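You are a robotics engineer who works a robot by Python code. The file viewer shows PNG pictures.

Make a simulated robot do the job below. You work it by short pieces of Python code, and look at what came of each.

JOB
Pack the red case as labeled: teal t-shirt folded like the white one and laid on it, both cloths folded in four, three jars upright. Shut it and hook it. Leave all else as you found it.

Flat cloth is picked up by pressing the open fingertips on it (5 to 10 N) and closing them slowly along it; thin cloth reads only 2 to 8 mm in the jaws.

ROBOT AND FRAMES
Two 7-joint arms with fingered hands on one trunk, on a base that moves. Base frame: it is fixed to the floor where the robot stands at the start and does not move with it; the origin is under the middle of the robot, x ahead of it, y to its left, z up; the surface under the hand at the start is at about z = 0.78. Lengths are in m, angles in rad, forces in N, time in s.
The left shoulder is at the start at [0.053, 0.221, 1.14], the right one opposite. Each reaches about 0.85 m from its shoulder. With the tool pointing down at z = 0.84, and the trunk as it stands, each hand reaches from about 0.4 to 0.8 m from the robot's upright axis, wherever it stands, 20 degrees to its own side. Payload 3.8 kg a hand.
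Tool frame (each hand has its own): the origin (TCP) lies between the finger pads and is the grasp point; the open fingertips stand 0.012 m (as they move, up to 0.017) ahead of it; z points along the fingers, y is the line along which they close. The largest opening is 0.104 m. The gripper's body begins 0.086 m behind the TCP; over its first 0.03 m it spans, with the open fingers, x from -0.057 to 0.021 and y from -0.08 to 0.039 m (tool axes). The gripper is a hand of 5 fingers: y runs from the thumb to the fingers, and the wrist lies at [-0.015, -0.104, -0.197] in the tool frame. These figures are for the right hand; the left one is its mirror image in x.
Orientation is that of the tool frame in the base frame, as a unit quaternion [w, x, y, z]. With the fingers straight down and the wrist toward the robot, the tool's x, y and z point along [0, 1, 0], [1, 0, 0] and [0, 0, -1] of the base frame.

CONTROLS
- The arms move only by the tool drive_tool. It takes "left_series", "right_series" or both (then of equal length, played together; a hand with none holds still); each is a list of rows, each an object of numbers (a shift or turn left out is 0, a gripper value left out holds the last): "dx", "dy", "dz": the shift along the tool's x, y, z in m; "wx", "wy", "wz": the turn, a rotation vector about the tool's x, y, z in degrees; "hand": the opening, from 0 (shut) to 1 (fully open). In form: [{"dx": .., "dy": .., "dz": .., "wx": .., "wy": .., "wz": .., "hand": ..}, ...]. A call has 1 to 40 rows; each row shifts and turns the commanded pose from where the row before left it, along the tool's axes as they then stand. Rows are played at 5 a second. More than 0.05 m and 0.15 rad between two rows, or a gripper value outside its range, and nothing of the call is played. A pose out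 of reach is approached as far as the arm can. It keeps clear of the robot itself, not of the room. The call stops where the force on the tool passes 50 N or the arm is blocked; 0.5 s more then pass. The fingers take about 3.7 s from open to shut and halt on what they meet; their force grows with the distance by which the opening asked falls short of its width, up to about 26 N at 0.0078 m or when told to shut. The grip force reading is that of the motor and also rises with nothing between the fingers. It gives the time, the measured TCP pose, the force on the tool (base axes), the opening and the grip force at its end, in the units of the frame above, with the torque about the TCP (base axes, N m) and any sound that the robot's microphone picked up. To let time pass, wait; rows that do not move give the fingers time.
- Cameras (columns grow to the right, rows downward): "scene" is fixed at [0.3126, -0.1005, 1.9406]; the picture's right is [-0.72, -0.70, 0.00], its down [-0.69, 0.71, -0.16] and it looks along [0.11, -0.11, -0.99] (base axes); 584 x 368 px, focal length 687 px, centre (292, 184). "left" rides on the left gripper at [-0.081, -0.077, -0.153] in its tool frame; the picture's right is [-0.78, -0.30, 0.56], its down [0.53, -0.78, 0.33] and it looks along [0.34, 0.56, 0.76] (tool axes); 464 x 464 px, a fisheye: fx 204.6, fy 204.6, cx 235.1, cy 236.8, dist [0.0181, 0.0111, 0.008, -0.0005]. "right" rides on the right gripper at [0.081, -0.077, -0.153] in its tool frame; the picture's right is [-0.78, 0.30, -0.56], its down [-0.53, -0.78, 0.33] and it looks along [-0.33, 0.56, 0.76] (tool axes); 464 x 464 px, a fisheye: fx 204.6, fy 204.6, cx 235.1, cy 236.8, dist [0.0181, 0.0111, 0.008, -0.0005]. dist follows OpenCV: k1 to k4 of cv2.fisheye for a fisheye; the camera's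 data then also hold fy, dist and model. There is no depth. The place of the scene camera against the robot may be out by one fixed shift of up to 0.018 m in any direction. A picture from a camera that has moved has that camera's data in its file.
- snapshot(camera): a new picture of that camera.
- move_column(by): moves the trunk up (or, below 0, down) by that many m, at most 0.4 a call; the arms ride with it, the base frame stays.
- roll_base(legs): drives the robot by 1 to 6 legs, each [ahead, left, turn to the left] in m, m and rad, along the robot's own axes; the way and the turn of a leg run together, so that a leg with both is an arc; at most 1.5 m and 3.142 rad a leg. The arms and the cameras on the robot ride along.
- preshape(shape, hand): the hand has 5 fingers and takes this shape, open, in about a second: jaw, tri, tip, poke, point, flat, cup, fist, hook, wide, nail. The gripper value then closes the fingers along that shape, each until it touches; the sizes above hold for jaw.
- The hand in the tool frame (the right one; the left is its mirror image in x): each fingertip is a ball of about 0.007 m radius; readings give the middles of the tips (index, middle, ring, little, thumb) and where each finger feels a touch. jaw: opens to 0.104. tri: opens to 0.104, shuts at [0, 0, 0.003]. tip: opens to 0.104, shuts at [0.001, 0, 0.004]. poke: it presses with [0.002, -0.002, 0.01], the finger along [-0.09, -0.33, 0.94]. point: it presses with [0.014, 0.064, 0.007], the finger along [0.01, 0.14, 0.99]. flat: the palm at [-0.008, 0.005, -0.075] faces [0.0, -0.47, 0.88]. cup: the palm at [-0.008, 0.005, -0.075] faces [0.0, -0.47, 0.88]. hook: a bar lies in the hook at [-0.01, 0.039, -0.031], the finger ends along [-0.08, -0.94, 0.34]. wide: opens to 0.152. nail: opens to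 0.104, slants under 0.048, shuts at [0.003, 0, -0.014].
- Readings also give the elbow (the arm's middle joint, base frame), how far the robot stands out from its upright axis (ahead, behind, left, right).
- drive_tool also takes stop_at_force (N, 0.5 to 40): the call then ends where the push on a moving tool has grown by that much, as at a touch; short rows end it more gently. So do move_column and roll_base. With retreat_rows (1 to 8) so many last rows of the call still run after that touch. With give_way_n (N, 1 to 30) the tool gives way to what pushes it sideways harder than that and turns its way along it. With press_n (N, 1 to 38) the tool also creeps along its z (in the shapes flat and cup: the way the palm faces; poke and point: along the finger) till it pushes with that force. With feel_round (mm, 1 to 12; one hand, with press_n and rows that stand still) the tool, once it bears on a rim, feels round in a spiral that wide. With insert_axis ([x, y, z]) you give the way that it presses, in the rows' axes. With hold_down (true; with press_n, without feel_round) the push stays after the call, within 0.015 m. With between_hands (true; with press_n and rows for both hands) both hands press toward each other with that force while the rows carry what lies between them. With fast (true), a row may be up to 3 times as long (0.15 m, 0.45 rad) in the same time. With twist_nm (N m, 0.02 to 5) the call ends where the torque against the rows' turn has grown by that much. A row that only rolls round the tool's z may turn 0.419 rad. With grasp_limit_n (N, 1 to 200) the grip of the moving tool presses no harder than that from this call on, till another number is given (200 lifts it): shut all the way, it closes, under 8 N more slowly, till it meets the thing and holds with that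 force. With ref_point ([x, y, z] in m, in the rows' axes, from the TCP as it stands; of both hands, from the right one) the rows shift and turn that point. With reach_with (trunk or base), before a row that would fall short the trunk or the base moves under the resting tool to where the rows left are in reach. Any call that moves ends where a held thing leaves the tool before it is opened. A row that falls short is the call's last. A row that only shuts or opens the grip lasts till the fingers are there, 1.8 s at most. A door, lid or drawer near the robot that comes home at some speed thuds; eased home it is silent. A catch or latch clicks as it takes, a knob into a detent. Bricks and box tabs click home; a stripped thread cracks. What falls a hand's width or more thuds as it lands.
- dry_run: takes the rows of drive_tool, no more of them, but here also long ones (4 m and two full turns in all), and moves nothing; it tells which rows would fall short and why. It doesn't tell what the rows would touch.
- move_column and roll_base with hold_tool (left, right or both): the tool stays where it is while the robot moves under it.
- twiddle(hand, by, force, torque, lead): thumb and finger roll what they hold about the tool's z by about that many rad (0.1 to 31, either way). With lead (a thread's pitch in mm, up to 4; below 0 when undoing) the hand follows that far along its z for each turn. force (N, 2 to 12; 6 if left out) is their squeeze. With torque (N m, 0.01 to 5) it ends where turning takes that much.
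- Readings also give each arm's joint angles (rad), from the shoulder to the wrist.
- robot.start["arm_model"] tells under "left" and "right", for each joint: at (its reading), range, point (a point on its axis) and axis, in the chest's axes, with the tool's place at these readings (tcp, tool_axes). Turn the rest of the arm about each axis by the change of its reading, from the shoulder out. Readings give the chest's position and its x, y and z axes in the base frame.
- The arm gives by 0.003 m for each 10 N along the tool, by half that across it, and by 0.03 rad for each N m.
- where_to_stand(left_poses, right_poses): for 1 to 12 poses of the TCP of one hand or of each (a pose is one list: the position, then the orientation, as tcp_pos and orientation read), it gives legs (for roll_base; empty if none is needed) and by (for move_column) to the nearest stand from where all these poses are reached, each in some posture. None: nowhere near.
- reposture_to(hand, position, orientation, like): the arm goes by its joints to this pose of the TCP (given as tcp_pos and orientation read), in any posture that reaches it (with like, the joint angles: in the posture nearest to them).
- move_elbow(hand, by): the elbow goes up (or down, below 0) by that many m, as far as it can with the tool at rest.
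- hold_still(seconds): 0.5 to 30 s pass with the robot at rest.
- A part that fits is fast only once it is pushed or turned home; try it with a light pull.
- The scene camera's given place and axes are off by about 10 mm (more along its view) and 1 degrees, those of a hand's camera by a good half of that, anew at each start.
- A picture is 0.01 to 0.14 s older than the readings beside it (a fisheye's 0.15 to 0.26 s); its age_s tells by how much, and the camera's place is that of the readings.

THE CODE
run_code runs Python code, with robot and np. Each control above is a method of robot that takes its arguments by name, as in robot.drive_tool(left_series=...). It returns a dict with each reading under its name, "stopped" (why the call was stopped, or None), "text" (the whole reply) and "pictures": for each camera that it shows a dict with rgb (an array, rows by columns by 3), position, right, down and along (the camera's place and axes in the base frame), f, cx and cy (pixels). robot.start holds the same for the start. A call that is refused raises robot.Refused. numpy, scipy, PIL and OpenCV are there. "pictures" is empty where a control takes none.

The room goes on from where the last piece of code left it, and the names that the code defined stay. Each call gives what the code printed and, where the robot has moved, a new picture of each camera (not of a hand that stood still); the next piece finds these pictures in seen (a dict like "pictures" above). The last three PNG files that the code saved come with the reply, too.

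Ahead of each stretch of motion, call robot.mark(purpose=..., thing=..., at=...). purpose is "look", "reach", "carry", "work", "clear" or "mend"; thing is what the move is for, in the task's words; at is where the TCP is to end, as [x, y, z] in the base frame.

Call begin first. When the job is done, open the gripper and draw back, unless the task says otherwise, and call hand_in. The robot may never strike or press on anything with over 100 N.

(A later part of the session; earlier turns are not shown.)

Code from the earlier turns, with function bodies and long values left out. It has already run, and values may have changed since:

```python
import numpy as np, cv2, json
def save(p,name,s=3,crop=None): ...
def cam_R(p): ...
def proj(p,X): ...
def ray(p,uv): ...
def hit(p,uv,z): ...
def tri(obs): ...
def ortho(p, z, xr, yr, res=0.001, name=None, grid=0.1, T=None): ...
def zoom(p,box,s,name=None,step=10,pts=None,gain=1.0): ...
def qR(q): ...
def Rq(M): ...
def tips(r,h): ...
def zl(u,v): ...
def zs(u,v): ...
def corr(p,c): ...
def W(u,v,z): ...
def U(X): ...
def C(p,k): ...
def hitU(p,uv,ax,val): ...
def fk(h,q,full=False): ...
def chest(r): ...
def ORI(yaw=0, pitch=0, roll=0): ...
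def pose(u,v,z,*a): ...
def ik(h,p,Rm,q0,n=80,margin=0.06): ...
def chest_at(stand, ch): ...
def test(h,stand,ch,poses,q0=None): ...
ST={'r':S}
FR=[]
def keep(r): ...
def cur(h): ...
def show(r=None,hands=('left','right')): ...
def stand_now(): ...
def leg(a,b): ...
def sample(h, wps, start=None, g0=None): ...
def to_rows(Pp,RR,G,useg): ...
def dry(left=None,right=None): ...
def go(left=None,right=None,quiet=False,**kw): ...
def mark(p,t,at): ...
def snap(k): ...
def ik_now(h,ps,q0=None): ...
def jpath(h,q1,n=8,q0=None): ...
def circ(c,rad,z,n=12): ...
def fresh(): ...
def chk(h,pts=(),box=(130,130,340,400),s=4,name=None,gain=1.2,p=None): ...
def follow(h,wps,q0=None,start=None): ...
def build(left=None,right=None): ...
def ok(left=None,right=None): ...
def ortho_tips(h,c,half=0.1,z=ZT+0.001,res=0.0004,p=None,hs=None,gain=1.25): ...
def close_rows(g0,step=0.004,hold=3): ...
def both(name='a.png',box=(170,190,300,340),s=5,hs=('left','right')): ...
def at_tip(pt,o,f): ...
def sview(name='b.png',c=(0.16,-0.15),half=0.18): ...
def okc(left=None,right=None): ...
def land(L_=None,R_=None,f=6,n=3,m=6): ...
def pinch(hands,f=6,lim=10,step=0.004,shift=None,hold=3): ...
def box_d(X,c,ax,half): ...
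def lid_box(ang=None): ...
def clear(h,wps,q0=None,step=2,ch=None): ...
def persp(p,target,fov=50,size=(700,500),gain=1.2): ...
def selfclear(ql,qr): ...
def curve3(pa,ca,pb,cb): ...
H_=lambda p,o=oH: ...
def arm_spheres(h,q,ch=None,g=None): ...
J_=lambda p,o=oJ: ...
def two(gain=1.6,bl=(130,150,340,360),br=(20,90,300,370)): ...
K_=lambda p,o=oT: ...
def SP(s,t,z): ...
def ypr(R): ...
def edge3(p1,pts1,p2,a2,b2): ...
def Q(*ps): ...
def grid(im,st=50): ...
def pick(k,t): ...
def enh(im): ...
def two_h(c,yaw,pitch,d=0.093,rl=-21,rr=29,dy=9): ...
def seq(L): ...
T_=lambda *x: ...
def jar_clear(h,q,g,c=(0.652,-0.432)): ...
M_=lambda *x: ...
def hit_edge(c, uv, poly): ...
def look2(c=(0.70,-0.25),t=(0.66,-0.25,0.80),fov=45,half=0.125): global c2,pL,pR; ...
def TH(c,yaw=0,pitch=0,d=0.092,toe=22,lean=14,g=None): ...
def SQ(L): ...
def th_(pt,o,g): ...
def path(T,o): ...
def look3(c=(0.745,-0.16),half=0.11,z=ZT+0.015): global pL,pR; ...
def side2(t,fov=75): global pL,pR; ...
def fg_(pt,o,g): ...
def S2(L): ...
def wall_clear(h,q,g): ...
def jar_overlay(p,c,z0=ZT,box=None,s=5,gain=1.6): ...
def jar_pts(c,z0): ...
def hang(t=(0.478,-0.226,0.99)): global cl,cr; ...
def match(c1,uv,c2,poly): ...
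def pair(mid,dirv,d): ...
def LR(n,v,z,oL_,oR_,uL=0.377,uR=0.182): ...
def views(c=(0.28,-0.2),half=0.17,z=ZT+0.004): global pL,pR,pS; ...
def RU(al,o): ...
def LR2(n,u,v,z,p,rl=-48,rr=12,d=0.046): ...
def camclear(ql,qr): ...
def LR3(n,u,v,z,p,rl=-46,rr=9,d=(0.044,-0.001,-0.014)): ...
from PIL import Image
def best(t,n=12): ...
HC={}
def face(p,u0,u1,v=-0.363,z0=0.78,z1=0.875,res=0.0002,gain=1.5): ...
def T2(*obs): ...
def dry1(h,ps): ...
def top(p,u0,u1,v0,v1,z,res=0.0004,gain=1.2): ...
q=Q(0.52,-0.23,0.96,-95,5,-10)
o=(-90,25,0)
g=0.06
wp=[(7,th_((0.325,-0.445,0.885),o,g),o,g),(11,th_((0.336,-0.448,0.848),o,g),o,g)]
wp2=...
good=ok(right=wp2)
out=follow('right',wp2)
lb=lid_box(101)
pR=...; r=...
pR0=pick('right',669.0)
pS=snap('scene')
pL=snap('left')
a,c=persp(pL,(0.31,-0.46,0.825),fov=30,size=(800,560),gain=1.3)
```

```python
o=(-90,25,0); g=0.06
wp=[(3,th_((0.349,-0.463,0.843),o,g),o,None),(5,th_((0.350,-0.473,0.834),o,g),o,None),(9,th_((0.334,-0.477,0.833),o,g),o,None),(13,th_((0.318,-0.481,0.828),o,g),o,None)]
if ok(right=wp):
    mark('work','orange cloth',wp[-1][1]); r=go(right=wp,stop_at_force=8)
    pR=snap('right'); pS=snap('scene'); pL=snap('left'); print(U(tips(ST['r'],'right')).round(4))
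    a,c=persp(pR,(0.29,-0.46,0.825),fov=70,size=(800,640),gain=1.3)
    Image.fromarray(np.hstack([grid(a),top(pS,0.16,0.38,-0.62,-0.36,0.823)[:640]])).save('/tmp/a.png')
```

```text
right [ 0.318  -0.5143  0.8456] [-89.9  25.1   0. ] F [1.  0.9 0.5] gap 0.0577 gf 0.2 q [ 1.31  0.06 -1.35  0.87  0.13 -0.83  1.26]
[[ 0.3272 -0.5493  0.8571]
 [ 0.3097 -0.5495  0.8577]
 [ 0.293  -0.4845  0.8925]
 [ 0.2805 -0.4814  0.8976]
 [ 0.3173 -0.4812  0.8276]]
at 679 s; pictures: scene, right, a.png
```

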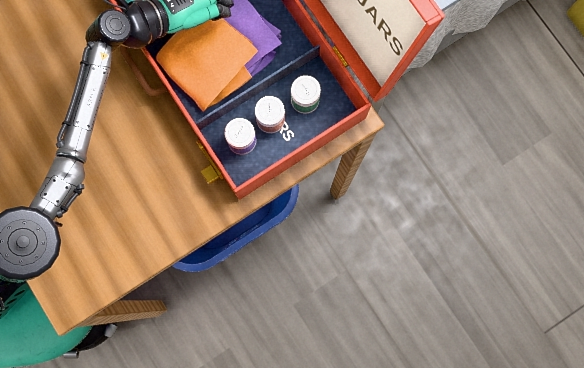

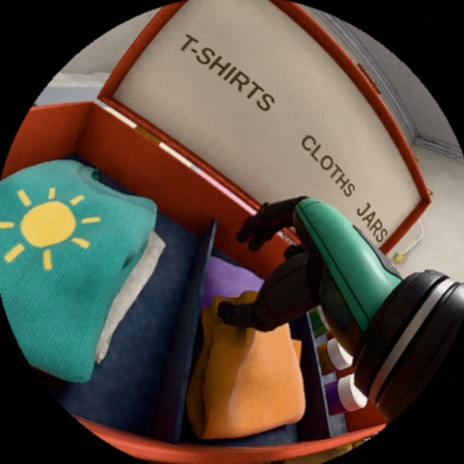

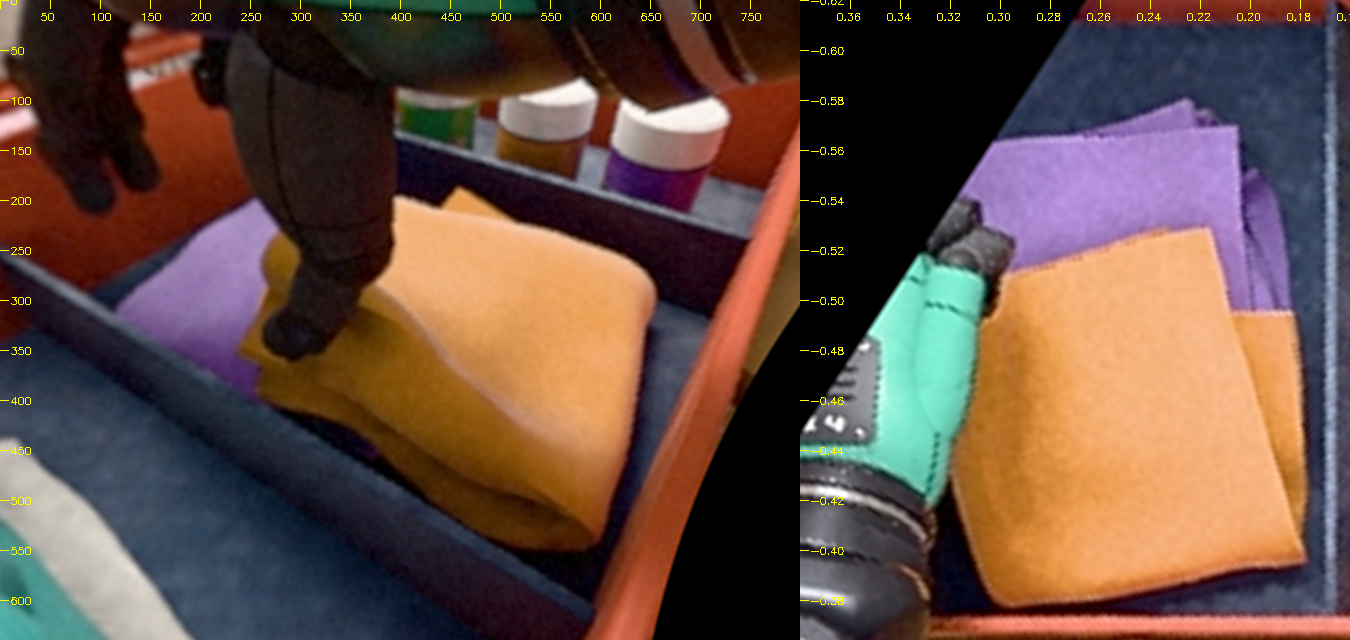

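```python
o=(-90,25,0); g=0.06
wp=[(4,th_((0.334,-0.476,0.836),o,g),o,None),(9,th_((0.338,-0.47,0.90),o,g),o,None),(14,(0.32,-0.50,0.99),(-85,28,0),None)]
if ok(right=wp):
    mark('clear','orange cloth',wp[-1][1]); r=go(right=wp)
    pR=snap('right'); pS=snap('scene'); pL=snap('left')
    a,c=persp(pR,(0.27,-0.46,0.825),fov=55,size=(800,640),gain=1.3)
    Image.fromarray(np.hstack([grid(a),top(pS,0.16,0.38,-0.62,-0.36,0.823)[:640]])).save('/tmp/a.png')
```

```text
right [ 0.3194 -0.4999  0.9903] [-85.1  28.1   0.2] F [0.7 1.  0. ] gap 0.0577 gf 0.1 q [ 1.47  0.22 -1.27  1.22  0.32 -1.01  1.08]
at 682 s; pictures: scene, right, a.png
```

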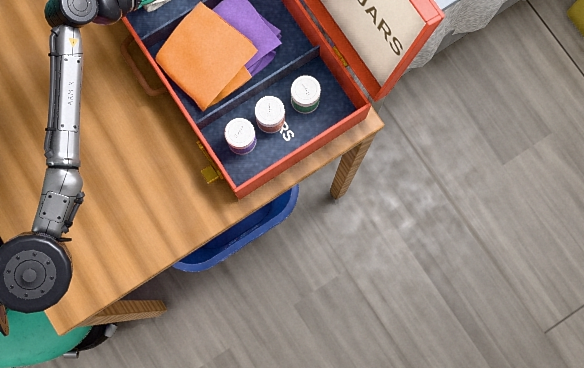

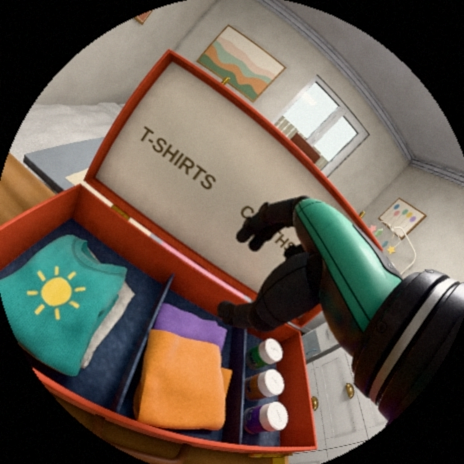

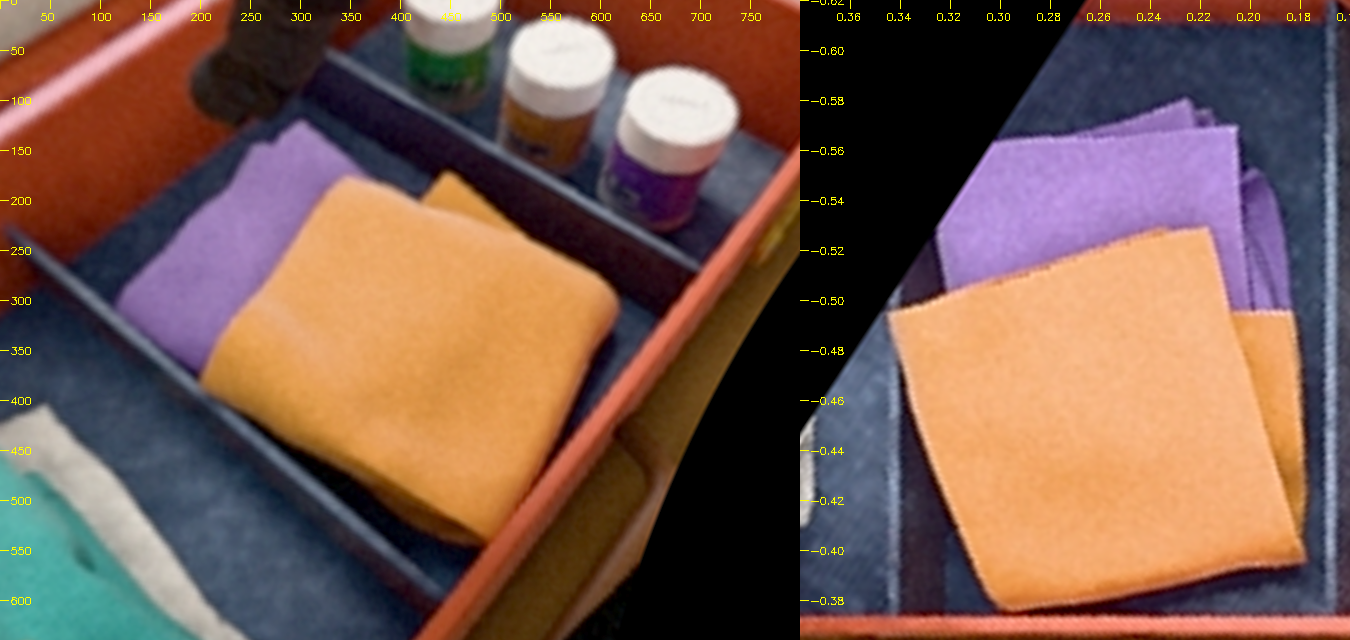

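```python
ims=[]
for k,t in [('right',675.0),('right',679.0),('right',682.0)]:
    c_=[f for f in FR if f[0]==k and abs(f[2]['clock']-t)<0.9][-1]; p=C(c_[1],k)
    a,c=persp(p,(0.465,-0.629,0.861),fov=np.degrees(2*np.arctan(0.05/np.linalg.norm(W(0.465,-0.629,0.861)-p['position']))),size=(520,400),gain=1.5); HC[('hg',t)]=c; ims.append(grid(a)); print(U(p['position']).round(3))
ims2=[]
for k,t in [('right',657.6),('right',509.0),('right',291.2)]:
    p=pick(k,t); a,c=persp(p,(0.465,-0.629,0.861),fov=np.degrees(2*np.arctan(0.05/np.linalg.norm(W(0.465,-0.629,0.861)-p['position']))),size=(520,400),gain=1.5); HC[('hg',t)]=c; ims2.append(grid(a)); print(U(p['position']).round(3))
Image.fromarray(np.vstack([np.hstack(ims),np.hstack(ims2)])).save('/tmp/a.png')
```

```text
[ 0.419 -0.348  0.969]
[ 0.4   -0.382  0.95 ]
[ 0.39  -0.356  1.087]
[ 0.292 -0.358  1.016]
[ 0.408 -0.385  1.075]
[ 0.547 -0.493  1.207]
at 682 s; pictures: a.png
```

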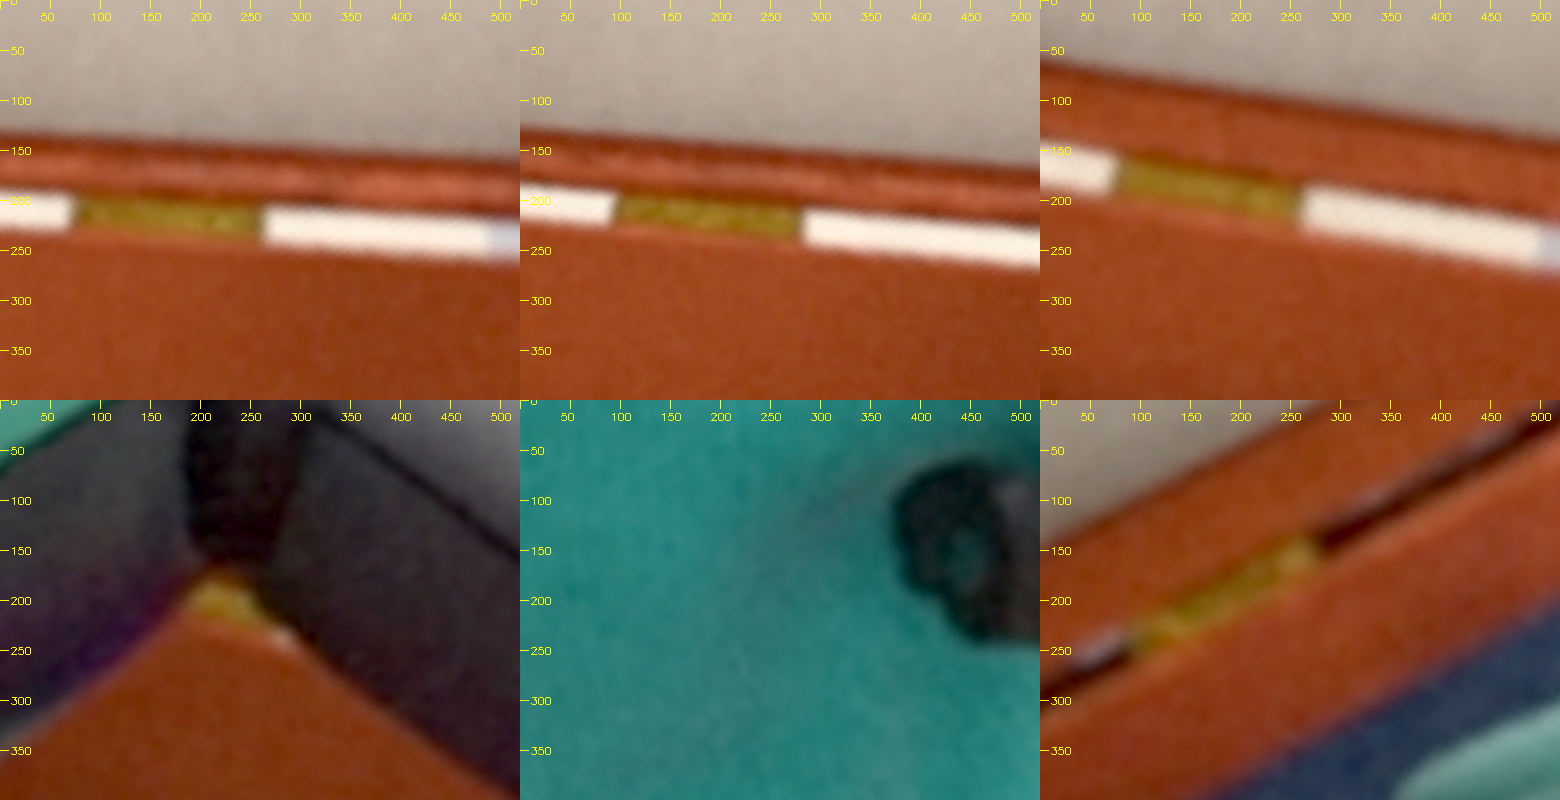

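```python
T2((('hg',675.0),(73,212)),(('hg',679.0),(94,210)),(('hg',682.0),(75,175)),(('hg',291.2),(88,243)))
T2((('hg',675.0),(263,225)),(('hg',679.0),(284,227)),(('hg',682.0),(262,206)),(('hg',291.2),(279,147)))
HG=np.array([-0.628,0.860]); 
def lidpt(al,a,b,u=0.300):
    al=np.radians(al); return np.array([u,HG[0]+a*np.cos(al)-b*np.sin(al),HG[1]+a*np.sin(al)+b*np.cos(al)])
print(lidpt(101,0.2865,0.021),lidpt(0,0.2865,0.021))
ch=(0.0116,1.1458,0.149)
def lidposes(yaw=-90):
    L=[]
    L.append(fg_(lidpt(101,0.305,0.036),(yaw,35,0),0.05)+(yaw,35,0))
    L.append(fg_(lidpt(101,0.277,0.036),(yaw,35,0),0.05)+(yaw,35,0))
    L.append(fg_(lidpt(88,0.279,0.031),(yaw,14,0),0.04)+(yaw,14,0))
    for al,p_ in [(88,14),(70,20),(50,28),(30,40),(15,50),(0,58)]:
        L.append(th_(lidpt(al,0.276,0.014),(yaw,p_,0),0.014)+(yaw,p_,0))
    return [tuple(np.round(x,3).tolist()) for x in L]
for stand in [(0.42,0.25,-52),(0.40,0.25,-45),(0.33,0.25,-50)]:
    print(stand); test('right',stand,ch,lidposes(),q0=np.array(ST['r']['right_joint angles']))
```

```text
[ 0.5024 -0.6374  0.8538] [[11.3, -4.0], [0.6, -5.3], [17.8, -3.1], [-16.5, 29.1]]
[ 0.462  -0.6354  0.8552] [[17.0, -7.8], [-1.3, -8.1], [21.2, 0.2], [-22.9, 33.0]]
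[ 0.3    -0.7033  1.1372] [ 0.3    -0.3415  0.881 ]
(0.42, 0.25, -52)
r (0.3, -0.693, 1.137, -90.0, 35.0, 0.0) err 0.000 [ 1.59  1.11 -0.98  0.97  0.62 -0.79  0.61] elb [ 0.17 -0.2   1.14]
r (0.3, -0.688, 1.11, -90.0, 35.0, 0.0) err 0.000 [ 1.51  1.15 -0.99  1.04  0.6  -0.77  0.7 ] elb [ 0.16 -0.2   1.13]
r (0.3, -0.622, 1.137, -90.0, 14.0, 0.0) err 0.000 [ 1.71  1.11 -0.96  1.02  0.83 -1.26  0.44] elb [ 0.17 -0.2   1.16]
r (0.3, -0.645, 1.142, -90.0, 14.0, 0.0) err 0.000 [ 1.78  1.   -0.97  0.8   0.8  -1.21  0.34] elb [ 0.2  -0.21  1.17]
r (0.3, -0.559, 1.131, -90.0, 20.0, 0.0) err 0.000 [ 1.54  1.41 -0.95  1.53  0.86 -1.25  0.73] elb [ 0.1  -0.16  1.14]
r (0.3, -0.473, 1.089, -90.0, 28.0, 0.0) err 0.000 [ 1.38  1.77 -1.05  2.07  0.72 -1.12  1.16] elb [ 0.03 -0.08  1.17]
r (0.3, -0.405, 1.021, -90.0, 40.0, 0.0) err 0.000 [ 1.29  1.98 -1.35  2.43  0.11 -1.1   1.73] elb [ 0.01 -0.04  1.18]
r (0.3, -0.372, 0.957, -90.0, 50.0, 0.0) err 0.003 [ 1.08  1.89 -1.57  2.45 -0.45 -1.34  2.1 ] elb [ 0.02 -0.06  1.18]
r (0.3, -0.358, 0.887, -90.0, 58.0, 0.0) err 0.000 [ 0.94  1.64 -1.74  2.27 -0.77 -1.62  2.28] elb [ 0.05 -0.11  1.13]
(0.4, 0.25, -45)
r (0.3, -0.693, 1.137, -90.0, 35.0, 0.0) err 0.000 [ 1.5   1.3  -0.94  1.09  0.63 -0.83  0.68] elb [ 0.16 -0.21  1.14]
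r (0.3, -0.688, 1.11, -90.0, 35.0, 0.0) err 0.000 [ 1.42  1.35 -0.96  1.16  0.61 -0.79  0.78] elb [ 0.14 -0.2   1.13]
r (0.3, -0.622, 1.137, -90.0, 14.0, 0.0) err 0.000 [ 1.63  1.29 -0.89  1.13  0.84 -1.3   0.48] elb [ 0.16 -0.21  1.15]
r (0.3, -0.645, 1.142, -90.0, 14.0, 0.0) err 0.000 [ 1.7   1.18 -0.89  0.95  0.79 -1.27  0.39] elb [ 0.19 -0.22  1.16]
r (0.3, -0.559, 1.131, -90.0, 20.0, 0.0) err 0.000 [ 1.45  1.6  -0.91  1.61  0.9  -1.24  0.78] elb [ 0.09 -0.16  1.15]
r (0.3, -0.473, 1.089, -90.0, 28.0, 0.0) err 0.000 [ 1.37  1.96 -1.07  2.13  0.75 -1.09  1.23] elb [ 0.03 -0.09  1.18]
r (0.3, -0.405, 1.021, -90.0, 40.0, 0.0) err 0.018 [ 1.37  2.14 -1.45  2.45  0.1  -1.11  1.75] elb [ 0.01 -0.04  1.19]
r (0.3, -0.372, 0.957, -90.0, 50.0, 0.0) err 0.031 [ 1.16  2.01 -1.71  2.45 -0.47 -1.39  2.14] elb [ 0.02 -0.08  1.19]
r (0.3, -0.358, 0.887, -90.0, 58.0, 0.0) err 0.000 [ 0.79  1.71 -1.67  2.31 -0.73 -1.73  2.35] elb [ 0.07 -0.14  1.15]
(0.33, 0.25, -50)
r (0.3, -0.693, 1.137, -90.0, 35.0, 0.0) err 0.000 [ 1.62  0.98 -1.02  0.95  0.48 -0.87  0.75] elb [ 0.14 -0.22  1.14]
r (0.3, -0.688, 1.11, -90.0, 35.0, 0.0) err 0.000 [ 1.55  1.03 -1.03  1.02  0.46 -0.86  0.83] elb [ 0.12 -0.22  1.13]
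r (0.3, -0.622, 1.137, -90.0, 14.0, 0.0) err 0.000 [ 1.73  0.98 -1.    1.    0.74 -1.31  0.57] elb [ 0.13 -0.22  1.16]
r (0.3, -0.645, 1.142, -90.0, 14.0, 0.0) err 0.000 [ 1.8   0.88 -1.    0.78  0.72 -1.24  0.47] elb [ 0.16 -0.22  1.17]
r (0.3, -0.559, 1.131, -90.0, 20.0, 0.0) err 0.000 [ 1.58  1.24 -0.99  1.51  0.73 -1.36  0.84] elb [ 0.06 -0.19  1.14]
r (0.3, -0.473, 1.089, -90.0, 28.0, 0.0) err 0.000 [ 1.41  1.53 -1.04  2.04  0.61 -1.34  1.22] elb [-0.   -0.15  1.14]
r (0.3, -0.405, 1.021, -90.0, 40.0, 0.0) err 0.000 [ 1.17  1.69 -1.17  2.39  0.14 -1.39  1.68] elb [-0.03 -0.12  1.15]
r (0.3, -0.372, 0.957, -90.0, 50.0, 0.0) err 0.000 [ 0.88  1.6  -1.27  2.42 -0.35 -1.58  1.93] elb [-0.02 -0.13  1.13]
r (0.3, -0.358, 0.887, -90.0, 58.0, 0.0) err 0.000 [ 0.72  1.4  -1.4   2.23 -0.7  -1.72  2.07] elb [ 0.01 -0.15  1.08]
at 682 s; pictures: none, as the robot has not moved
```

```python
HG=np.array([-0.631,0.859])
def hookpt(h,th,a=0.049,b=-0.022,v=-0.350):
    s=-1 if h=='right' else 1; pu=0.129 if h=='right' else 0.469; t=np.radians(th)
    return np.array([pu+s*(a*np.cos(t)-b*np.sin(t)),v,0.814+a*np.sin(t)+b*np.cos(t)])
for stand in [(0.33,0.25,-58),(0.36,0.25,-60),(0.33,0.25,-63)]:
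    print(stand); test('right',stand,ch,lidposes(),q0=np.array(ST['r']['right_joint angles']))
    for h,sx in(('right',1),('left',-1)):
        o=(-90,5,0); test(h,stand,ch,[tuple(np.round(at_tip(hookpt(h,th),o,(sx*0.012,0.104,-0.02)),3).tolist())+o for th in(0,90)])
```

```text
(0.33, 0.25, -58)
r (0.3, -0.696, 1.136, -90.0, 35.0, 0.0) err 0.000 [ 1.72  0.67 -1.07  0.66  0.48 -0.77  0.69] elb [ 0.16 -0.2   1.15]
r (0.3, -0.691, 1.109, -90.0, 35.0, 0.0) err 0.000 [ 1.65  0.73 -1.08  0.76  0.44 -0.78  0.77] elb [ 0.15 -0.2   1.14]
r (0.3, -0.625, 1.136, -90.0, 14.0, 0.0) err 0.000 [ 1.8   0.69 -1.04  0.74  0.72 -1.22  0.51] elb [ 0.15 -0.2   1.17]
r (0.3, -0.648, 1.141, -90.0, 14.0, 0.0) err 0.000 [ 1.93  0.47 -1.    0.27  0.7  -1.06  0.33] elb [ 0.21 -0.19  1.21]
r (0.3, -0.562, 1.13, -90.0, 20.0, 0.0) err 0.000 [ 1.61  0.98 -0.99  1.37  0.66 -1.34  0.79] elb [ 0.07 -0.19  1.14]
r (0.3, -0.476, 1.088, -90.0, 28.0, 0.0) err 0.000 [ 1.41  1.25 -1.01  1.92  0.53 -1.38  1.15] elb [ 0.   -0.15  1.12]
r (0.3, -0.408, 1.02, -90.0, 40.0, 0.0) err 0.000 [ 1.19  1.41 -1.14  2.28  0.1  -1.41  1.55] elb [-0.03 -0.12  1.11]
r (0.3, -0.375, 0.956, -90.0, 50.0, 0.0) err 0.000 [ 0.99  1.37 -1.3   2.31 -0.37 -1.52  1.8 ] elb [-0.03 -0.12  1.09]
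r (0.3, -0.361, 0.886, -90.0, 58.0, 0.0) err 0.000 [ 0.82  1.23 -1.41  2.15 -0.73 -1.62  1.96] elb [-0.01 -0.12  1.04]
r (0.068, -0.248, 0.763, -90, 5, 0) err 0.000 [ 0.72  2.01 -1.57  2.29 -0.12 -0.65  2.13] elb [-0.09 -0.01  1.22]
r (0.095, -0.248, 0.834, -90, 5, 0) err 0.009 [ 0.86  2.18 -1.47  2.45  0.25 -0.66  1.81] elb [-0.1   0.03  1.25]
l (0.53, -0.248, 0.763, -90, 5, 0) err 0.000 [ 1.01  0.27 -1.27  1.53  0.44 -1.01  0.71] elb [0.71 0.16 0.96]
l (0.503, -0.248, 0.834, -90, 5, 0) err 0.000 [ 1.1   0.23 -1.23  1.64  0.49 -1.19  0.74] elb [0.71 0.14 0.98]
(0.36, 0.25, -60)
r (0.3, -0.696, 1.136, -90.0, 35.0, 0.0) err 0.000 [ 1.72  0.67 -1.07  0.64  0.53 -0.74  0.64] elb [ 0.18 -0.2   1.15]
r (0.3, -0.691, 1.109, -90.0, 35.0, 0.0) err 0.000 [ 1.65  0.73 -1.08  0.75  0.49 -0.74  0.72] elb [ 0.16 -0.2   1.14]
r (0.3, -0.625, 1.136, -90.0, 14.0, 0.0) err 0.000 [ 1.81  0.7  -1.04  0.73  0.76 -1.2   0.47] elb [ 0.17 -0.19  1.18]
r (0.3, -0.648, 1.141, -90.0, 14.0, 0.0) err 0.001 [ 1.95  0.45 -1.    0.21  0.73 -1.03  0.26] elb [ 0.23 -0.18  1.22]
r (0.3, -0.562, 1.13, -90.0, 20.0, 0.0) err 0.000 [ 1.61  0.99 -0.99  1.36  0.69 -1.31  0.76] elb [ 0.09 -0.18  1.14]
r (0.3, -0.476, 1.088, -90.0, 28.0, 0.0) err 0.000 [ 1.41  1.28 -1.    1.93  0.56 -1.32  1.12] elb [ 0.01 -0.13  1.12]
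r (0.3, -0.408, 1.02, -90.0, 40.0, 0.0) err 0.000 [ 1.17  1.46 -1.13  2.29  0.11 -1.33  1.56] elb [-0.03 -0.1   1.12]
r (0.3, -0.375, 0.956, -90.0, 50.0, 0.0) err 0.000 [ 0.98  1.43 -1.3   2.33 -0.38 -1.45  1.83] elb [-0.02 -0.1   1.1 ]
r (0.3, -0.361, 0.886, -90.0, 58.0, 0.0) err 0.000 [ 0.81  1.28 -1.41  2.16 -0.75 -1.57  2.  ] elb [-0.   -0.1   1.05]
r (0.068, -0.248, 0.763, -90, 5, 0) err 0.000 [ 0.81  2.02 -1.64  2.24 -0.12 -0.56  2.07] elb [-0.08  0.01  1.22]
r (0.095, -0.248, 0.834, -90, 5, 0) err 0.000 [ 0.88  2.2  -1.49  2.42  0.26 -0.58  1.76] elb [-0.07  0.05  1.25]
l (0.53, -0.248, 0.763, -90, 5, 0) err 0.000 [ 1.    0.26 -1.29  1.56  0.39 -1.05  0.79] elb [0.73 0.15 0.96]
l (0.503, -0.248, 0.834, -90, 5, 0) err 0.000 [ 1.09  0.21 -1.25  1.66  0.45 -1.23  0.81] elb [0.73 0.12 0.98]
(0.33, 0.25, -63)
r (0.3, -0.696, 1.136, -90.0, 35.0, 0.0) err 0.000 [ 1.81  0.37 -1.03  0.24  0.5  -0.61  0.54] elb [ 0.21 -0.18  1.18]
r (0.3, -0.691, 1.109, -90.0, 35.0, 0.0) err 0.000 [ 1.7   0.5  -1.05  0.52  0.44 -0.69  0.7 ] elb [ 0.17 -0.19  1.15]
r (0.3, -0.625, 1.136, -90.0, 14.0, 0.0) err 0.000 [ 1.85  0.46 -0.98  0.49  0.67 -1.14  0.43] elb [ 0.18 -0.18  1.19]
r (0.3, -0.648, 1.141, -90.0, 14.0, 0.0) err 0.014 [ 1.93  0.33 -0.94  0.19  0.65 -1.01  0.32] elb [ 0.22 -0.17  1.22]
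r (0.3, -0.562, 1.13, -90.0, 20.0, 0.0) err 0.000 [ 1.6   0.8  -0.94  1.26  0.6  -1.33  0.75] elb [ 0.09 -0.18  1.13]
r (0.3, -0.476, 1.088, -90.0, 28.0, 0.0) err 0.000 [ 1.38  1.07 -0.95  1.85  0.48 -1.39  1.08] elb [ 0.01 -0.15  1.1 ]
r (0.3, -0.408, 1.02, -90.0, 40.0, 0.0) err 0.000 [ 1.14  1.23 -1.06  2.21  0.07 -1.41  1.46] elb [-0.03 -0.11  1.09]
r (0.3, -0.375, 0.956, -90.0, 50.0, 0.0) err 0.000 [ 0.94  1.22 -1.21  2.25 -0.4  -1.48  1.7 ] elb [-0.04 -0.1   1.06]
r (0.3, -0.361, 0.886, -90.0, 58.0, 0.0) err 0.000 [ 0.78  1.11 -1.32  2.09 -0.77 -1.54  1.88] elb [-0.02 -0.1   1.02]
r (0.068, -0.248, 0.763, -90, 5, 0) err 0.000 [ 0.59  1.92 -1.36  2.27 -0.02 -0.67  2.03] elb [-0.11 -0.    1.21]
r (0.095, -0.248, 0.834, -90, 5, 0) err 0.000 [ 0.76  2.06 -1.3   2.44  0.33 -0.71  1.75] elb [-0.11  0.03  1.24]
l (0.53, -0.248, 0.763, -90, 5, 0) err 0.000 [ 0.98  0.38 -1.24  1.62  0.42 -1.03  0.76] elb [0.72 0.15 0.96]
l (0.503, -0.248, 0.834, -90, 5, 0) err 0.000 [ 1.07  0.34 -1.2   1.73  0.48 -1.22  0.78] elb [0.72 0.13 0.98]
at 682 s; pictures: none, as the robot has not moved
```

```python
tgt=(0.34,0.252,-54)
test('right',tgt,ch,[(0.32,-0.50,0.99,-85,28,0)]+lidposes(),q0=np.array(ST['r']['right_joint angles']))
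test('left',tgt,ch,[(0.52,-0.23,0.96,-95,5,-10)],q0=np.array(ST['r']['left_joint angles']))
L=leg(stand_now(),tgt); print(L)
mark('reach','lid of the red case',(0.32,-0.50,0.99))
r=keep(robot.roll_base(legs=[L],hold_tool='both')); show(r); print(stand_now(), r['stands out'], r['chest position'])
```

```text
r (0.32, -0.5, 0.99, -85, 28, 0) err 0.000 [ 1.22  1.39 -1.1   1.9   0.41 -1.09  1.31] elb [ 0.01 -0.15  1.11]
r (0.3, -0.696, 1.136, -90.0, 35.0, 0.0) err 0.000 [ 1.65  0.84 -0.99  0.81  0.47 -0.82  0.68] elb [ 0.16 -0.21  1.14]
r (0.3, -0.691, 1.109, -90.0, 35.0, 0.0) err 0.000 [ 1.57  0.88 -0.99  0.89  0.44 -0.82  0.76] elb [ 0.14 -0.21  1.13]
r (0.3, -0.625, 1.136, -90.0, 14.0, 0.0) err 0.000 [ 1.75  0.85 -0.97  0.87  0.71 -1.27  0.51] elb [ 0.15 -0.21  1.16]
r (0.3, -0.648, 1.141, -90.0, 14.0, 0.0) err 0.000 [ 1.84  0.72 -0.98  0.59  0.69 -1.17  0.4 ] elb [ 0.19 -0.21  1.18]
r (0.3, -0.562, 1.13, -90.0, 20.0, 0.0) err 0.000 [ 1.57  1.12 -0.95  1.44  0.7  -1.34  0.79] elb [ 0.07 -0.19  1.13]
r (0.3, -0.476, 1.088, -90.0, 28.0, 0.0) err 0.000 [ 1.37  1.42 -0.98  1.98  0.58 -1.34  1.17] elb [ 0.   -0.14  1.13]
r (0.3, -0.408, 1.02, -90.0, 40.0, 0.0) err 0.000 [ 1.16  1.58 -1.14  2.33  0.13 -1.37  1.63] elb [-0.03 -0.11  1.14]
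r (0.3, -0.375, 0.956, -90.0, 50.0, 0.0) err 0.000 [ 0.85  1.52 -1.2   2.37 -0.36 -1.52  1.88] elb [-0.02 -0.12  1.11]
r (0.3, -0.361, 0.886, -90.0, 58.0, 0.0) err 0.000 [ 0.69  1.34 -1.32  2.19 -0.73 -1.64  2.02] elb [-0.   -0.13  1.06]
l (0.52, -0.23, 0.96, -95, 5, -10) err 0.000 [ 1.21  0.2  -1.01  1.69  0.85 -1.3   0.55] elb [0.73 0.15 1.01]
[-0.0034139458824299727, 0.046398540192386685, 0.6278467059277595]
left [ 0.5208 -0.23    0.9598] [-94.9   4.5 -10. ] F [ 0.7  0.7 -0.5] gap 0.0389 gf 0.0 q [ 1.21  0.2  -1.01  1.7   0.85 -1.31  0.56]
right [ 0.321  -0.5003  0.9895] [-84.9  28.1   0.3] F [0.3 0.8 0.4] gap 0.0577 gf 0.1 q [ 1.23  1.4  -1.12  1.91  0.42 -1.07  1.32]
(np.float64(0.34303210781657817), np.float64(0.25462093984375167), np.float64(-53.99121689663625)) [0.64, 0.39, 0.35, 0.57] [0.939, 0.3555, 1.1462]
at 687 s; pictures: scene
```

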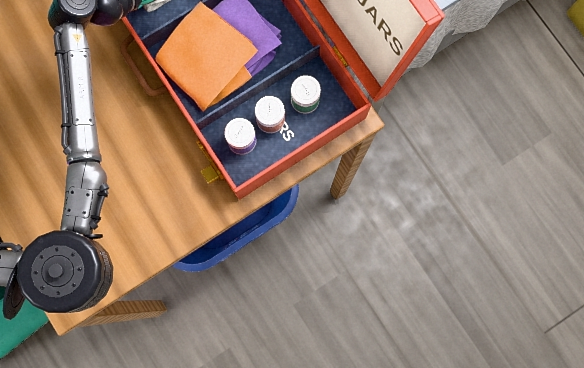

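```python
o=(-90,35,0); g=0.05; U0=0.296
wp=[(6,(0.305,-0.555,1.085),(-88,32,0),0.054),(13,fg_((U0,-0.690,1.165),o,g),o,g)]
good=ok(right=wp); out=follow('right',wp); lb=lid_box(101)
for i in (3,6,9,11,13):
    X,r_,n_=arm_spheres('right',out[i][0],g=g); d=box_d(X,*lb)-r_
    print(i,out[i][0].round(2),'%.3f'%out[i][1],'lid %.3f'%d.min(),n_[d.argmin()],selfclear(np.array(ST['r']['left_joint angles']),out[i][0]))
if good:
    mark('reach','lid of the red case',wp[-1][1]); r=go(right=wp)
    pR=snap('right'); pL=snap('left'); print(U(tips(ST['r'],'right')).round(4),U(pR['position']).round(4))
    def lidview(al,fovR=50,fovL=22):
        t=lidpt(al,0.275,0.02); ims=[]; cs=[]
        for p,f_ in((pR,fovR),(pL,fovL)):
            a,c=persp(p,t,fov=f_,size=(780,640),gain=1.5); cs.append(c)
            for u_ in(0.27,0.33):
                for a_,b_ in((0.2865,0.021),(0.2645,0.021),(0.2645,0.0)):
                    x,y=proj(c,W(*lidpt(al,a_,b_,u_))); cv2.circle(a,(int(x),int(y)),2,(0,255,0),-1)
            for X in tips(ST['r'],'right'):
                x,y=proj(c,X); cv2.circle(a,(int(x),int(y)),2,(0,200,255),-1)
            ims.append(grid(a))
        Image.fromarray(np.hstack(ims)).save('/tmp/a.png'); return cs
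    cR,cL=lidview(101)
```

```text
3 [ 1.29  1.38 -1.08  1.85  0.46 -1.1   1.23] 0.000 lid 0.100 finger (np.float64(0.154), 'finger', 'cam')
6 [ 1.39  1.3  -1.03  1.7   0.5  -1.12  1.09] 0.000 lid 0.078 finger (np.float64(0.202), 'finger', 'cam')
9 [ 1.49  1.16 -1.01  1.43  0.49 -1.06  0.93] 0.000 lid 0.035 finger (np.float64(0.255), 'finger', 'cam')
11 [ 1.57  1.05 -1.    1.21  0.49 -0.99  0.82] 0.000 lid 0.027 finger (np.float64(0.253), 'cam', 'upper')
13 [ 1.6   0.99 -1.    1.1   0.48 -0.95  0.77] 0.000 lid 0.033 finger (np.float64(0.246), 'cam', 'upper')
right [ 0.2958 -0.6613  1.1498] [-90.   34.8  -0. ] F [ 0.   1.7 -0.5] gap 0.0515 gf 0.0 q [ 1.6   0.99 -0.99  1.1   0.48 -0.96  0.77]
[[ 0.305  -0.6898  1.1647]
 [ 0.2866 -0.6897  1.1644]
 [ 0.2711 -0.623   1.1907]
 [ 0.2582 -0.6201  1.1949]
 [ 0.2956 -0.6355  1.1296]] [ 0.3783 -0.5137  1.2296]
at 690 s; pictures: scene, right, a.png
```

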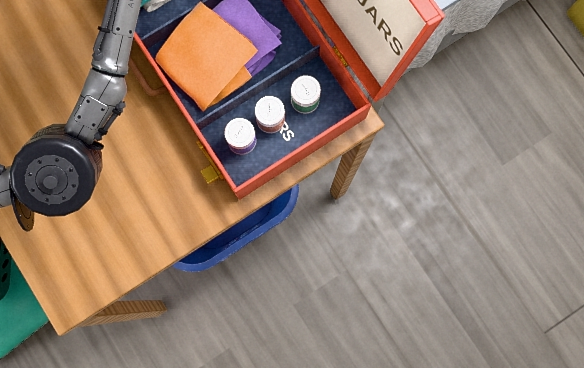

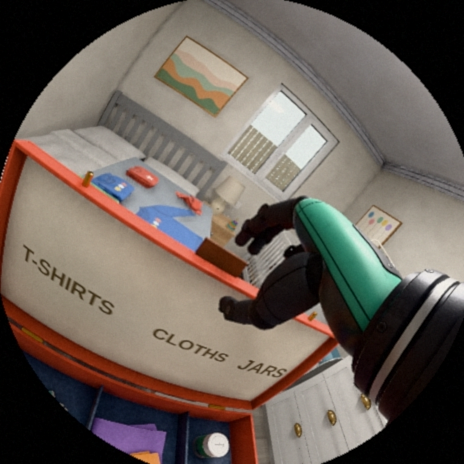

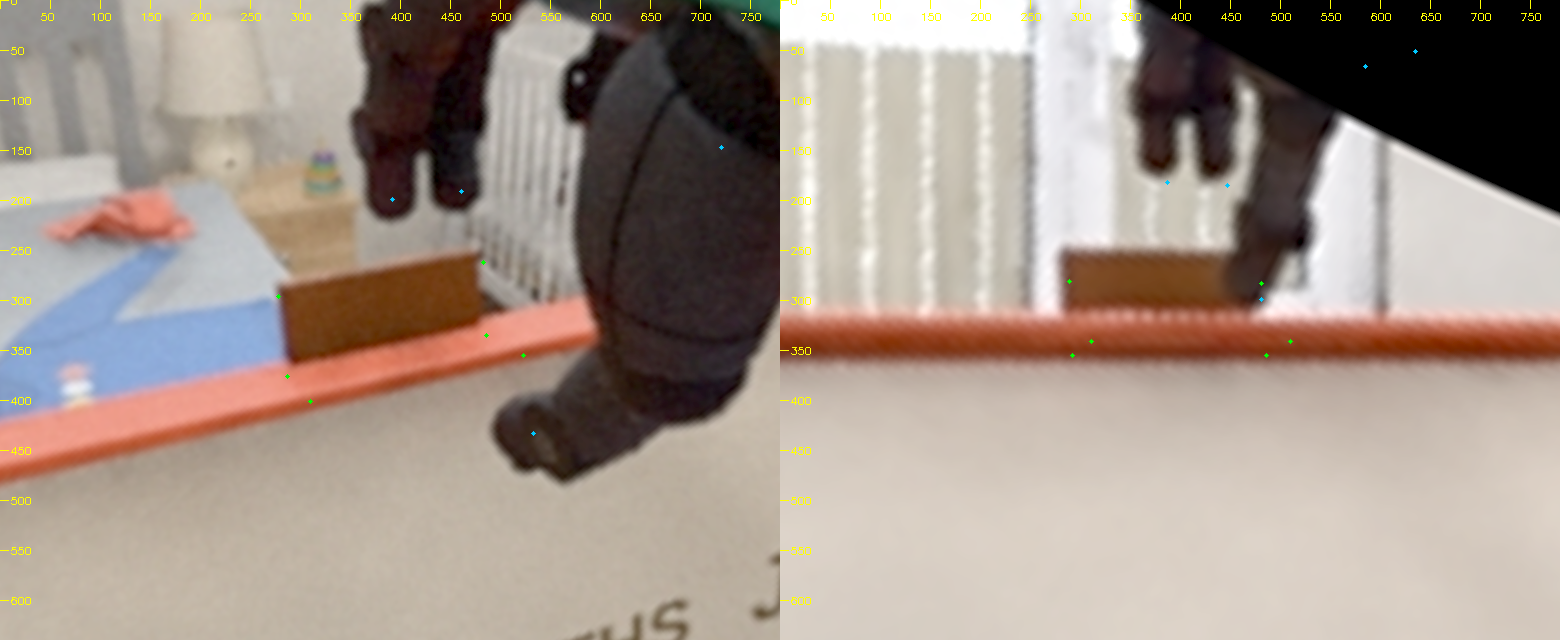

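```python
for uv in [(280,285),(479,251)]: print('top',hitU(cR,uv,2,1.137).round(4),hitU(cR,uv,2,1.139).round(4))
for uv in [(288,362),(482,322)]: print('base',hitU(cR,uv,1,-0.700).round(4))
p682=[C(f[1],'right') for f in FR if f[0]=='right' and abs(f[2]['clock']-682)<0.9][-1]
a,c1=persp(p682,(0.30,-0.70,1.125),fov=25,size=(700,400),gain=1.5)
b,c2=persp(pR,(0.48,-0.631,0.859),fov=20,size=(700,400),gain=1.8)
d,c3=persp(pR,(0.468,-0.695,1.125),fov=25,size=(700,400),gain=1.5)
e,c4=persp(p682,(0.468,-0.695,1.125),fov=25,size=(700,400),gain=1.5)
Image.fromarray(np.vstack([np.hstack([grid(a),grid(b)]),np.hstack([grid(d),grid(e)])])).save('/tmp/a.png')
```

```text
top [ 0.3281 -0.7117  1.137 ] [ 0.3292 -0.7074  1.139 ]
top [ 0.2681 -0.7125  1.137 ] [ 0.2705 -0.7083  1.139 ]
base [ 0.3303 -0.7     1.1201]
base [ 0.2729 -0.7     1.1207]
at 690 s; pictures: a.png
```

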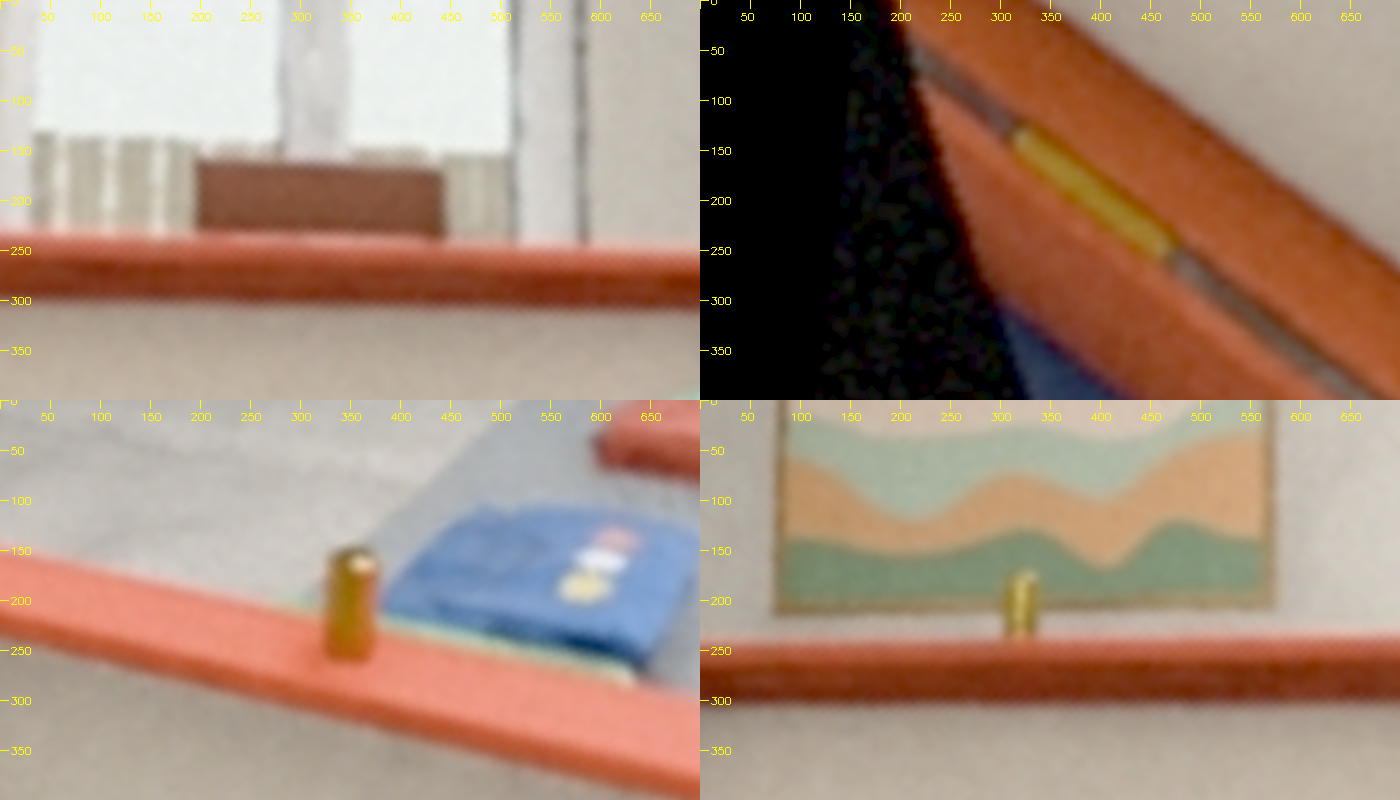

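```python
HC.update(cR=cR,c1=c1,c2=c2,c3=c3,c4=c4)
T2(('cR',(280,287)),('c1',(196,159))); T2(('cR',(479,253)),('c1',(444,168)))
print('peg top'); T2(('c3',(354,160)),('c4',(323,170)))
print('hinge'); T2(('c2',(320,137)),(('hg',682.0),(75,175)),(('hg',679.0),(94,210)),(('hg',675.0),(73,212)))
T2(('c2',(470,252)),(('hg',682.0),(262,206)),(('hg',679.0),(284,227)),(('hg',675.0),(263,225)))
for uv in [(320,137),(470,252)]: print([hitU(c2,uv,2,z).round(4) for z in (0.857,0.861)])
```

```text
[ 0.3304 -0.7133  1.1354] [[-9.9, 2.3], [11.6, -1.7]]
[ 0.2708 -0.7128  1.1358] [[-8.9, 3.0], [10.6, -3.9]]
peg top
[ 0.4716 -0.697   1.131 ] [[-20.3, -7.9], [13.3, 4.6]]
hinge
[ 0.5028 -0.6388  0.8517] [[-27.6, -15.3], [18.8, 0.6], [1.7, 2.0], [11.7, 3.1]]
[ 0.4632 -0.6401  0.8511] [[-29.1, -18.6], [21.5, 0.8], [-1.4, 2.6], [14.8, 2.3]]
[array([ 0.4945, -0.6382,  0.857 ]), array([ 0.4932, -0.6369,  0.861 ])]
[array([ 0.4549, -0.6389,  0.857 ]), array([ 0.454 , -0.6375,  0.861 ])]
at 690 s; pictures: none, as the robot has not moved
```

```python
HG=np.array([-0.636,0.860]); o=(-90,35,0); g=0.0515
wp=[(3,fg_((U0,-0.720,1.158),o,g),o,None),(5,fg_((U0,-0.728,1.143),o,g),o,None),(8,fg_(lidpt(101,0.277,0.038,U0),o,g),o,None)]
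print(lidpt(101,0.277,0.038,U0))
if ok(right=wp):
    mark('reach','lid of the red case',wp[-1][1]); r=go(right=wp,stop_at_force=5)
    pR=snap('right'); pL=snap('left'); print(U(tips(ST['r'],'right')).round(4))
    cR,cL=lidview(101)
```

```text
[ 0.296  -0.7262  1.1247]
right [ 0.2962 -0.6983  1.1091] [-90.   35.5   0.1] F [ 0.2  1.  -0.1] gap 0.0515 gf 0.0 q [ 1.57  0.88 -0.99  0.87  0.44 -0.79  0.75]
[[ 0.3054 -0.7266  1.1244]
 [ 0.287  -0.7266  1.1241]
 [ 0.2715 -0.6596  1.1495]
 [ 0.2586 -0.6566  1.1536]
 [ 0.2961 -0.6728  1.0886]]
at 694 s; pictures: scene, right, a.png
```

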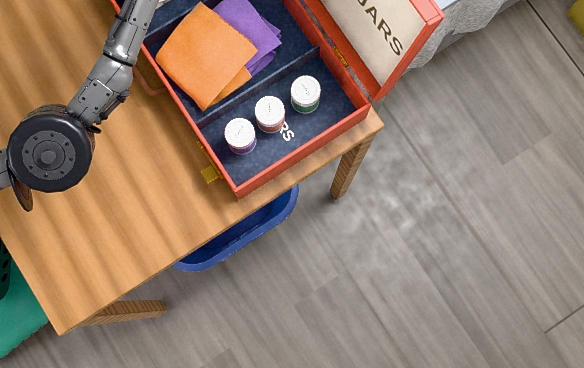

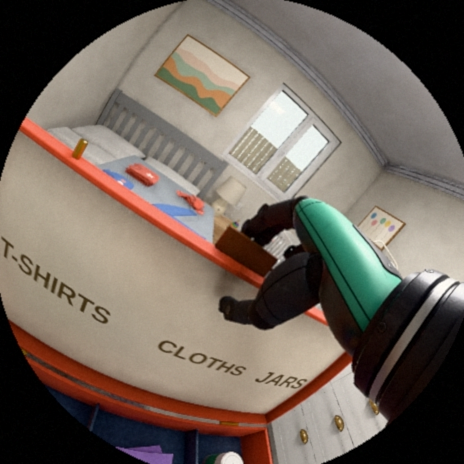

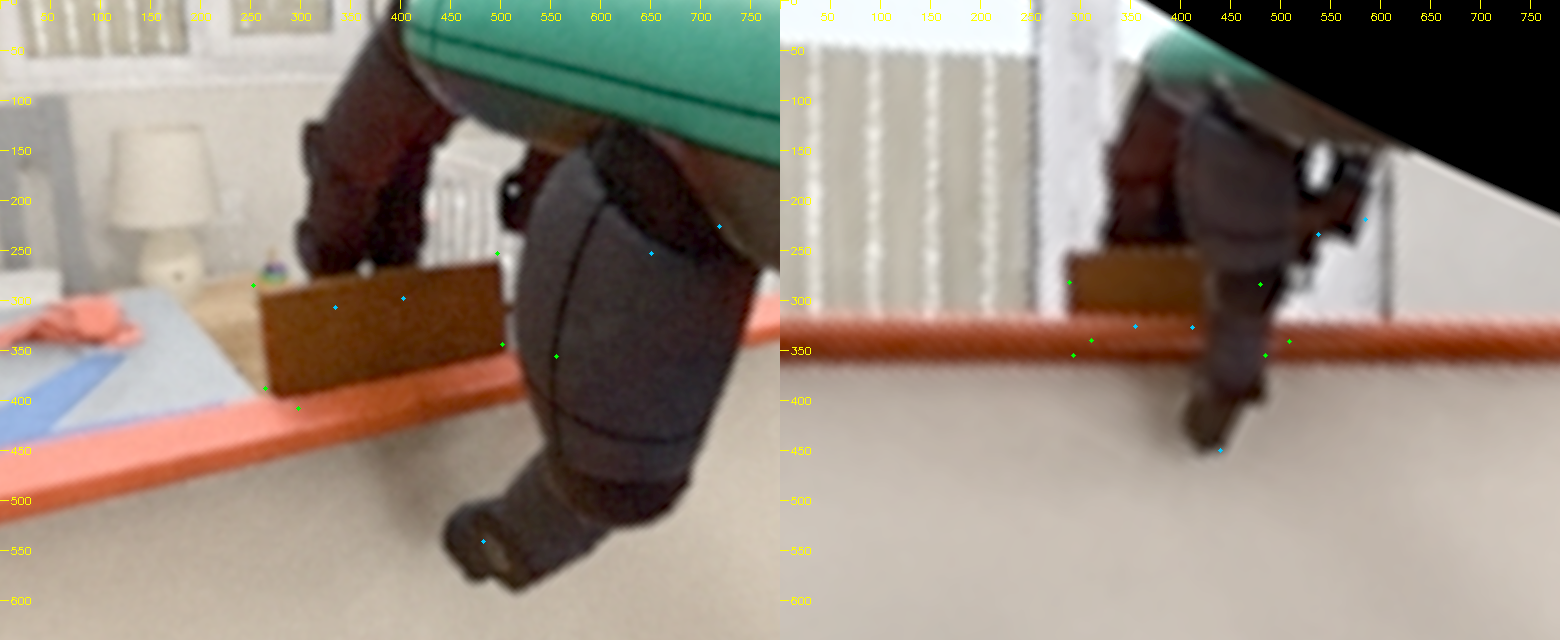

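```python
HC['cR2']=cR
T2(('cR',(280,287)),('cR2',(259,292))); T2(('cR',(479,253)),('cR2',(499,263)))
T2(('cR',(288,362)),('cR2',(272,397))); T2(('cR',(482,322)),('cR2',(503,352)))
for uv in [(259,292),(499,263)]: print([hitU(cR,uv,1,v).round(4) for v in(-0.705,-0.710)])
for uv in [(272,397),(503,352)]: print([hitU(cR,uv,1,v).round(4) for v in(-0.701,-0.706)])
print('lip',[hitU(cR,uv,1,-0.686).round(4) for uv in [(100,482),(400,408)]])
```

```text
[ 0.3267 -0.7179  1.1336] [[-0.7, -0.2], [0.8, 0.2]]
[ 0.2624 -0.7221  1.1316] [[1.0, 0.7], [-1.2, -0.8]]
[ 0.3238 -0.7235  1.106 ] [[1.3, 0.6], [-1.7, -0.7]]
[ 0.259  -0.7237  1.1063] [[1.3, 1.2], [-1.6, -1.3]]
[array([ 0.3309, -0.705 ,  1.1378]), array([ 0.3293, -0.71  ,  1.1362])]
[array([ 0.2736, -0.705 ,  1.1369]), array([ 0.2702, -0.71  ,  1.1353])]
[array([ 0.3305, -0.701 ,  1.1163]), array([ 0.3289, -0.706 ,  1.114 ])]
[array([ 0.2741, -0.701 ,  1.1164]), array([ 0.2706, -0.706 ,  1.1141])]
lip [array([ 0.3669, -0.686 ,  1.1137]), array([ 0.3087, -0.686 ,  1.1156])]
at 694 s; pictures: none, as the robot has not moved
```

```python
wp=[]
for i,(al,a_,b_,p_,g_) in enumerate([(100,0.277,0.033,32,0.051),(96,0.278,0.032,26,0.048),(91,0.2785,0.032,19,0.043),(85,0.279,0.032,12,0.037)]):
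    o=(-90,p_,0); wp.append((3+4*i,fg_(lidpt(al,a_,b_,U0),o,g_),o,g_))
good=ok(right=wp); print([ (x[0].round(2)[3],round(x[1],4)) for x in follow('right',wp)[::3]])
if good:
    mark('work','lid of the red case',wp[-1][1]); r=go(right=wp,stop_at_force=12)
    pR=snap('right'); pL=snap('left'); print(U(tips(ST['r'],'right')).round(4))
    cR,cL=lidview(85)
```

```text
[(np.float64(0.86), np.float64(0.0)), (np.float64(0.88), np.float64(0.0)), (np.float64(0.9), np.float64(0.0)), (np.float64(0.9), np.float64(0.0)), (np.float64(0.89), np.float64(0.0)), (np.float64(0.89), np.float64(0.0))]
right [ 0.2963 -0.6181  1.1386] [-90.   11.7  -0. ] F [ 0.6 -0.2 -0.7] gap 0.0375 gf 0.1 q [ 1.77  0.86 -0.98  0.88  0.74 -1.32  0.5 ]
  | right_touch: [[0.0082, 0.0196, 0.0035], [-0.0085, 0.0198, 0.0029], -, -, -]
[[ 0.3039 -0.6445  1.14  ]
 [ 0.2866 -0.6447  1.1398]
 [ 0.2716 -0.6004  1.1923]
 [ 0.2593 -0.5978  1.1972]
 [ 0.2964 -0.593   1.1301]]
at 698 s; pictures: scene, right, a.png
```

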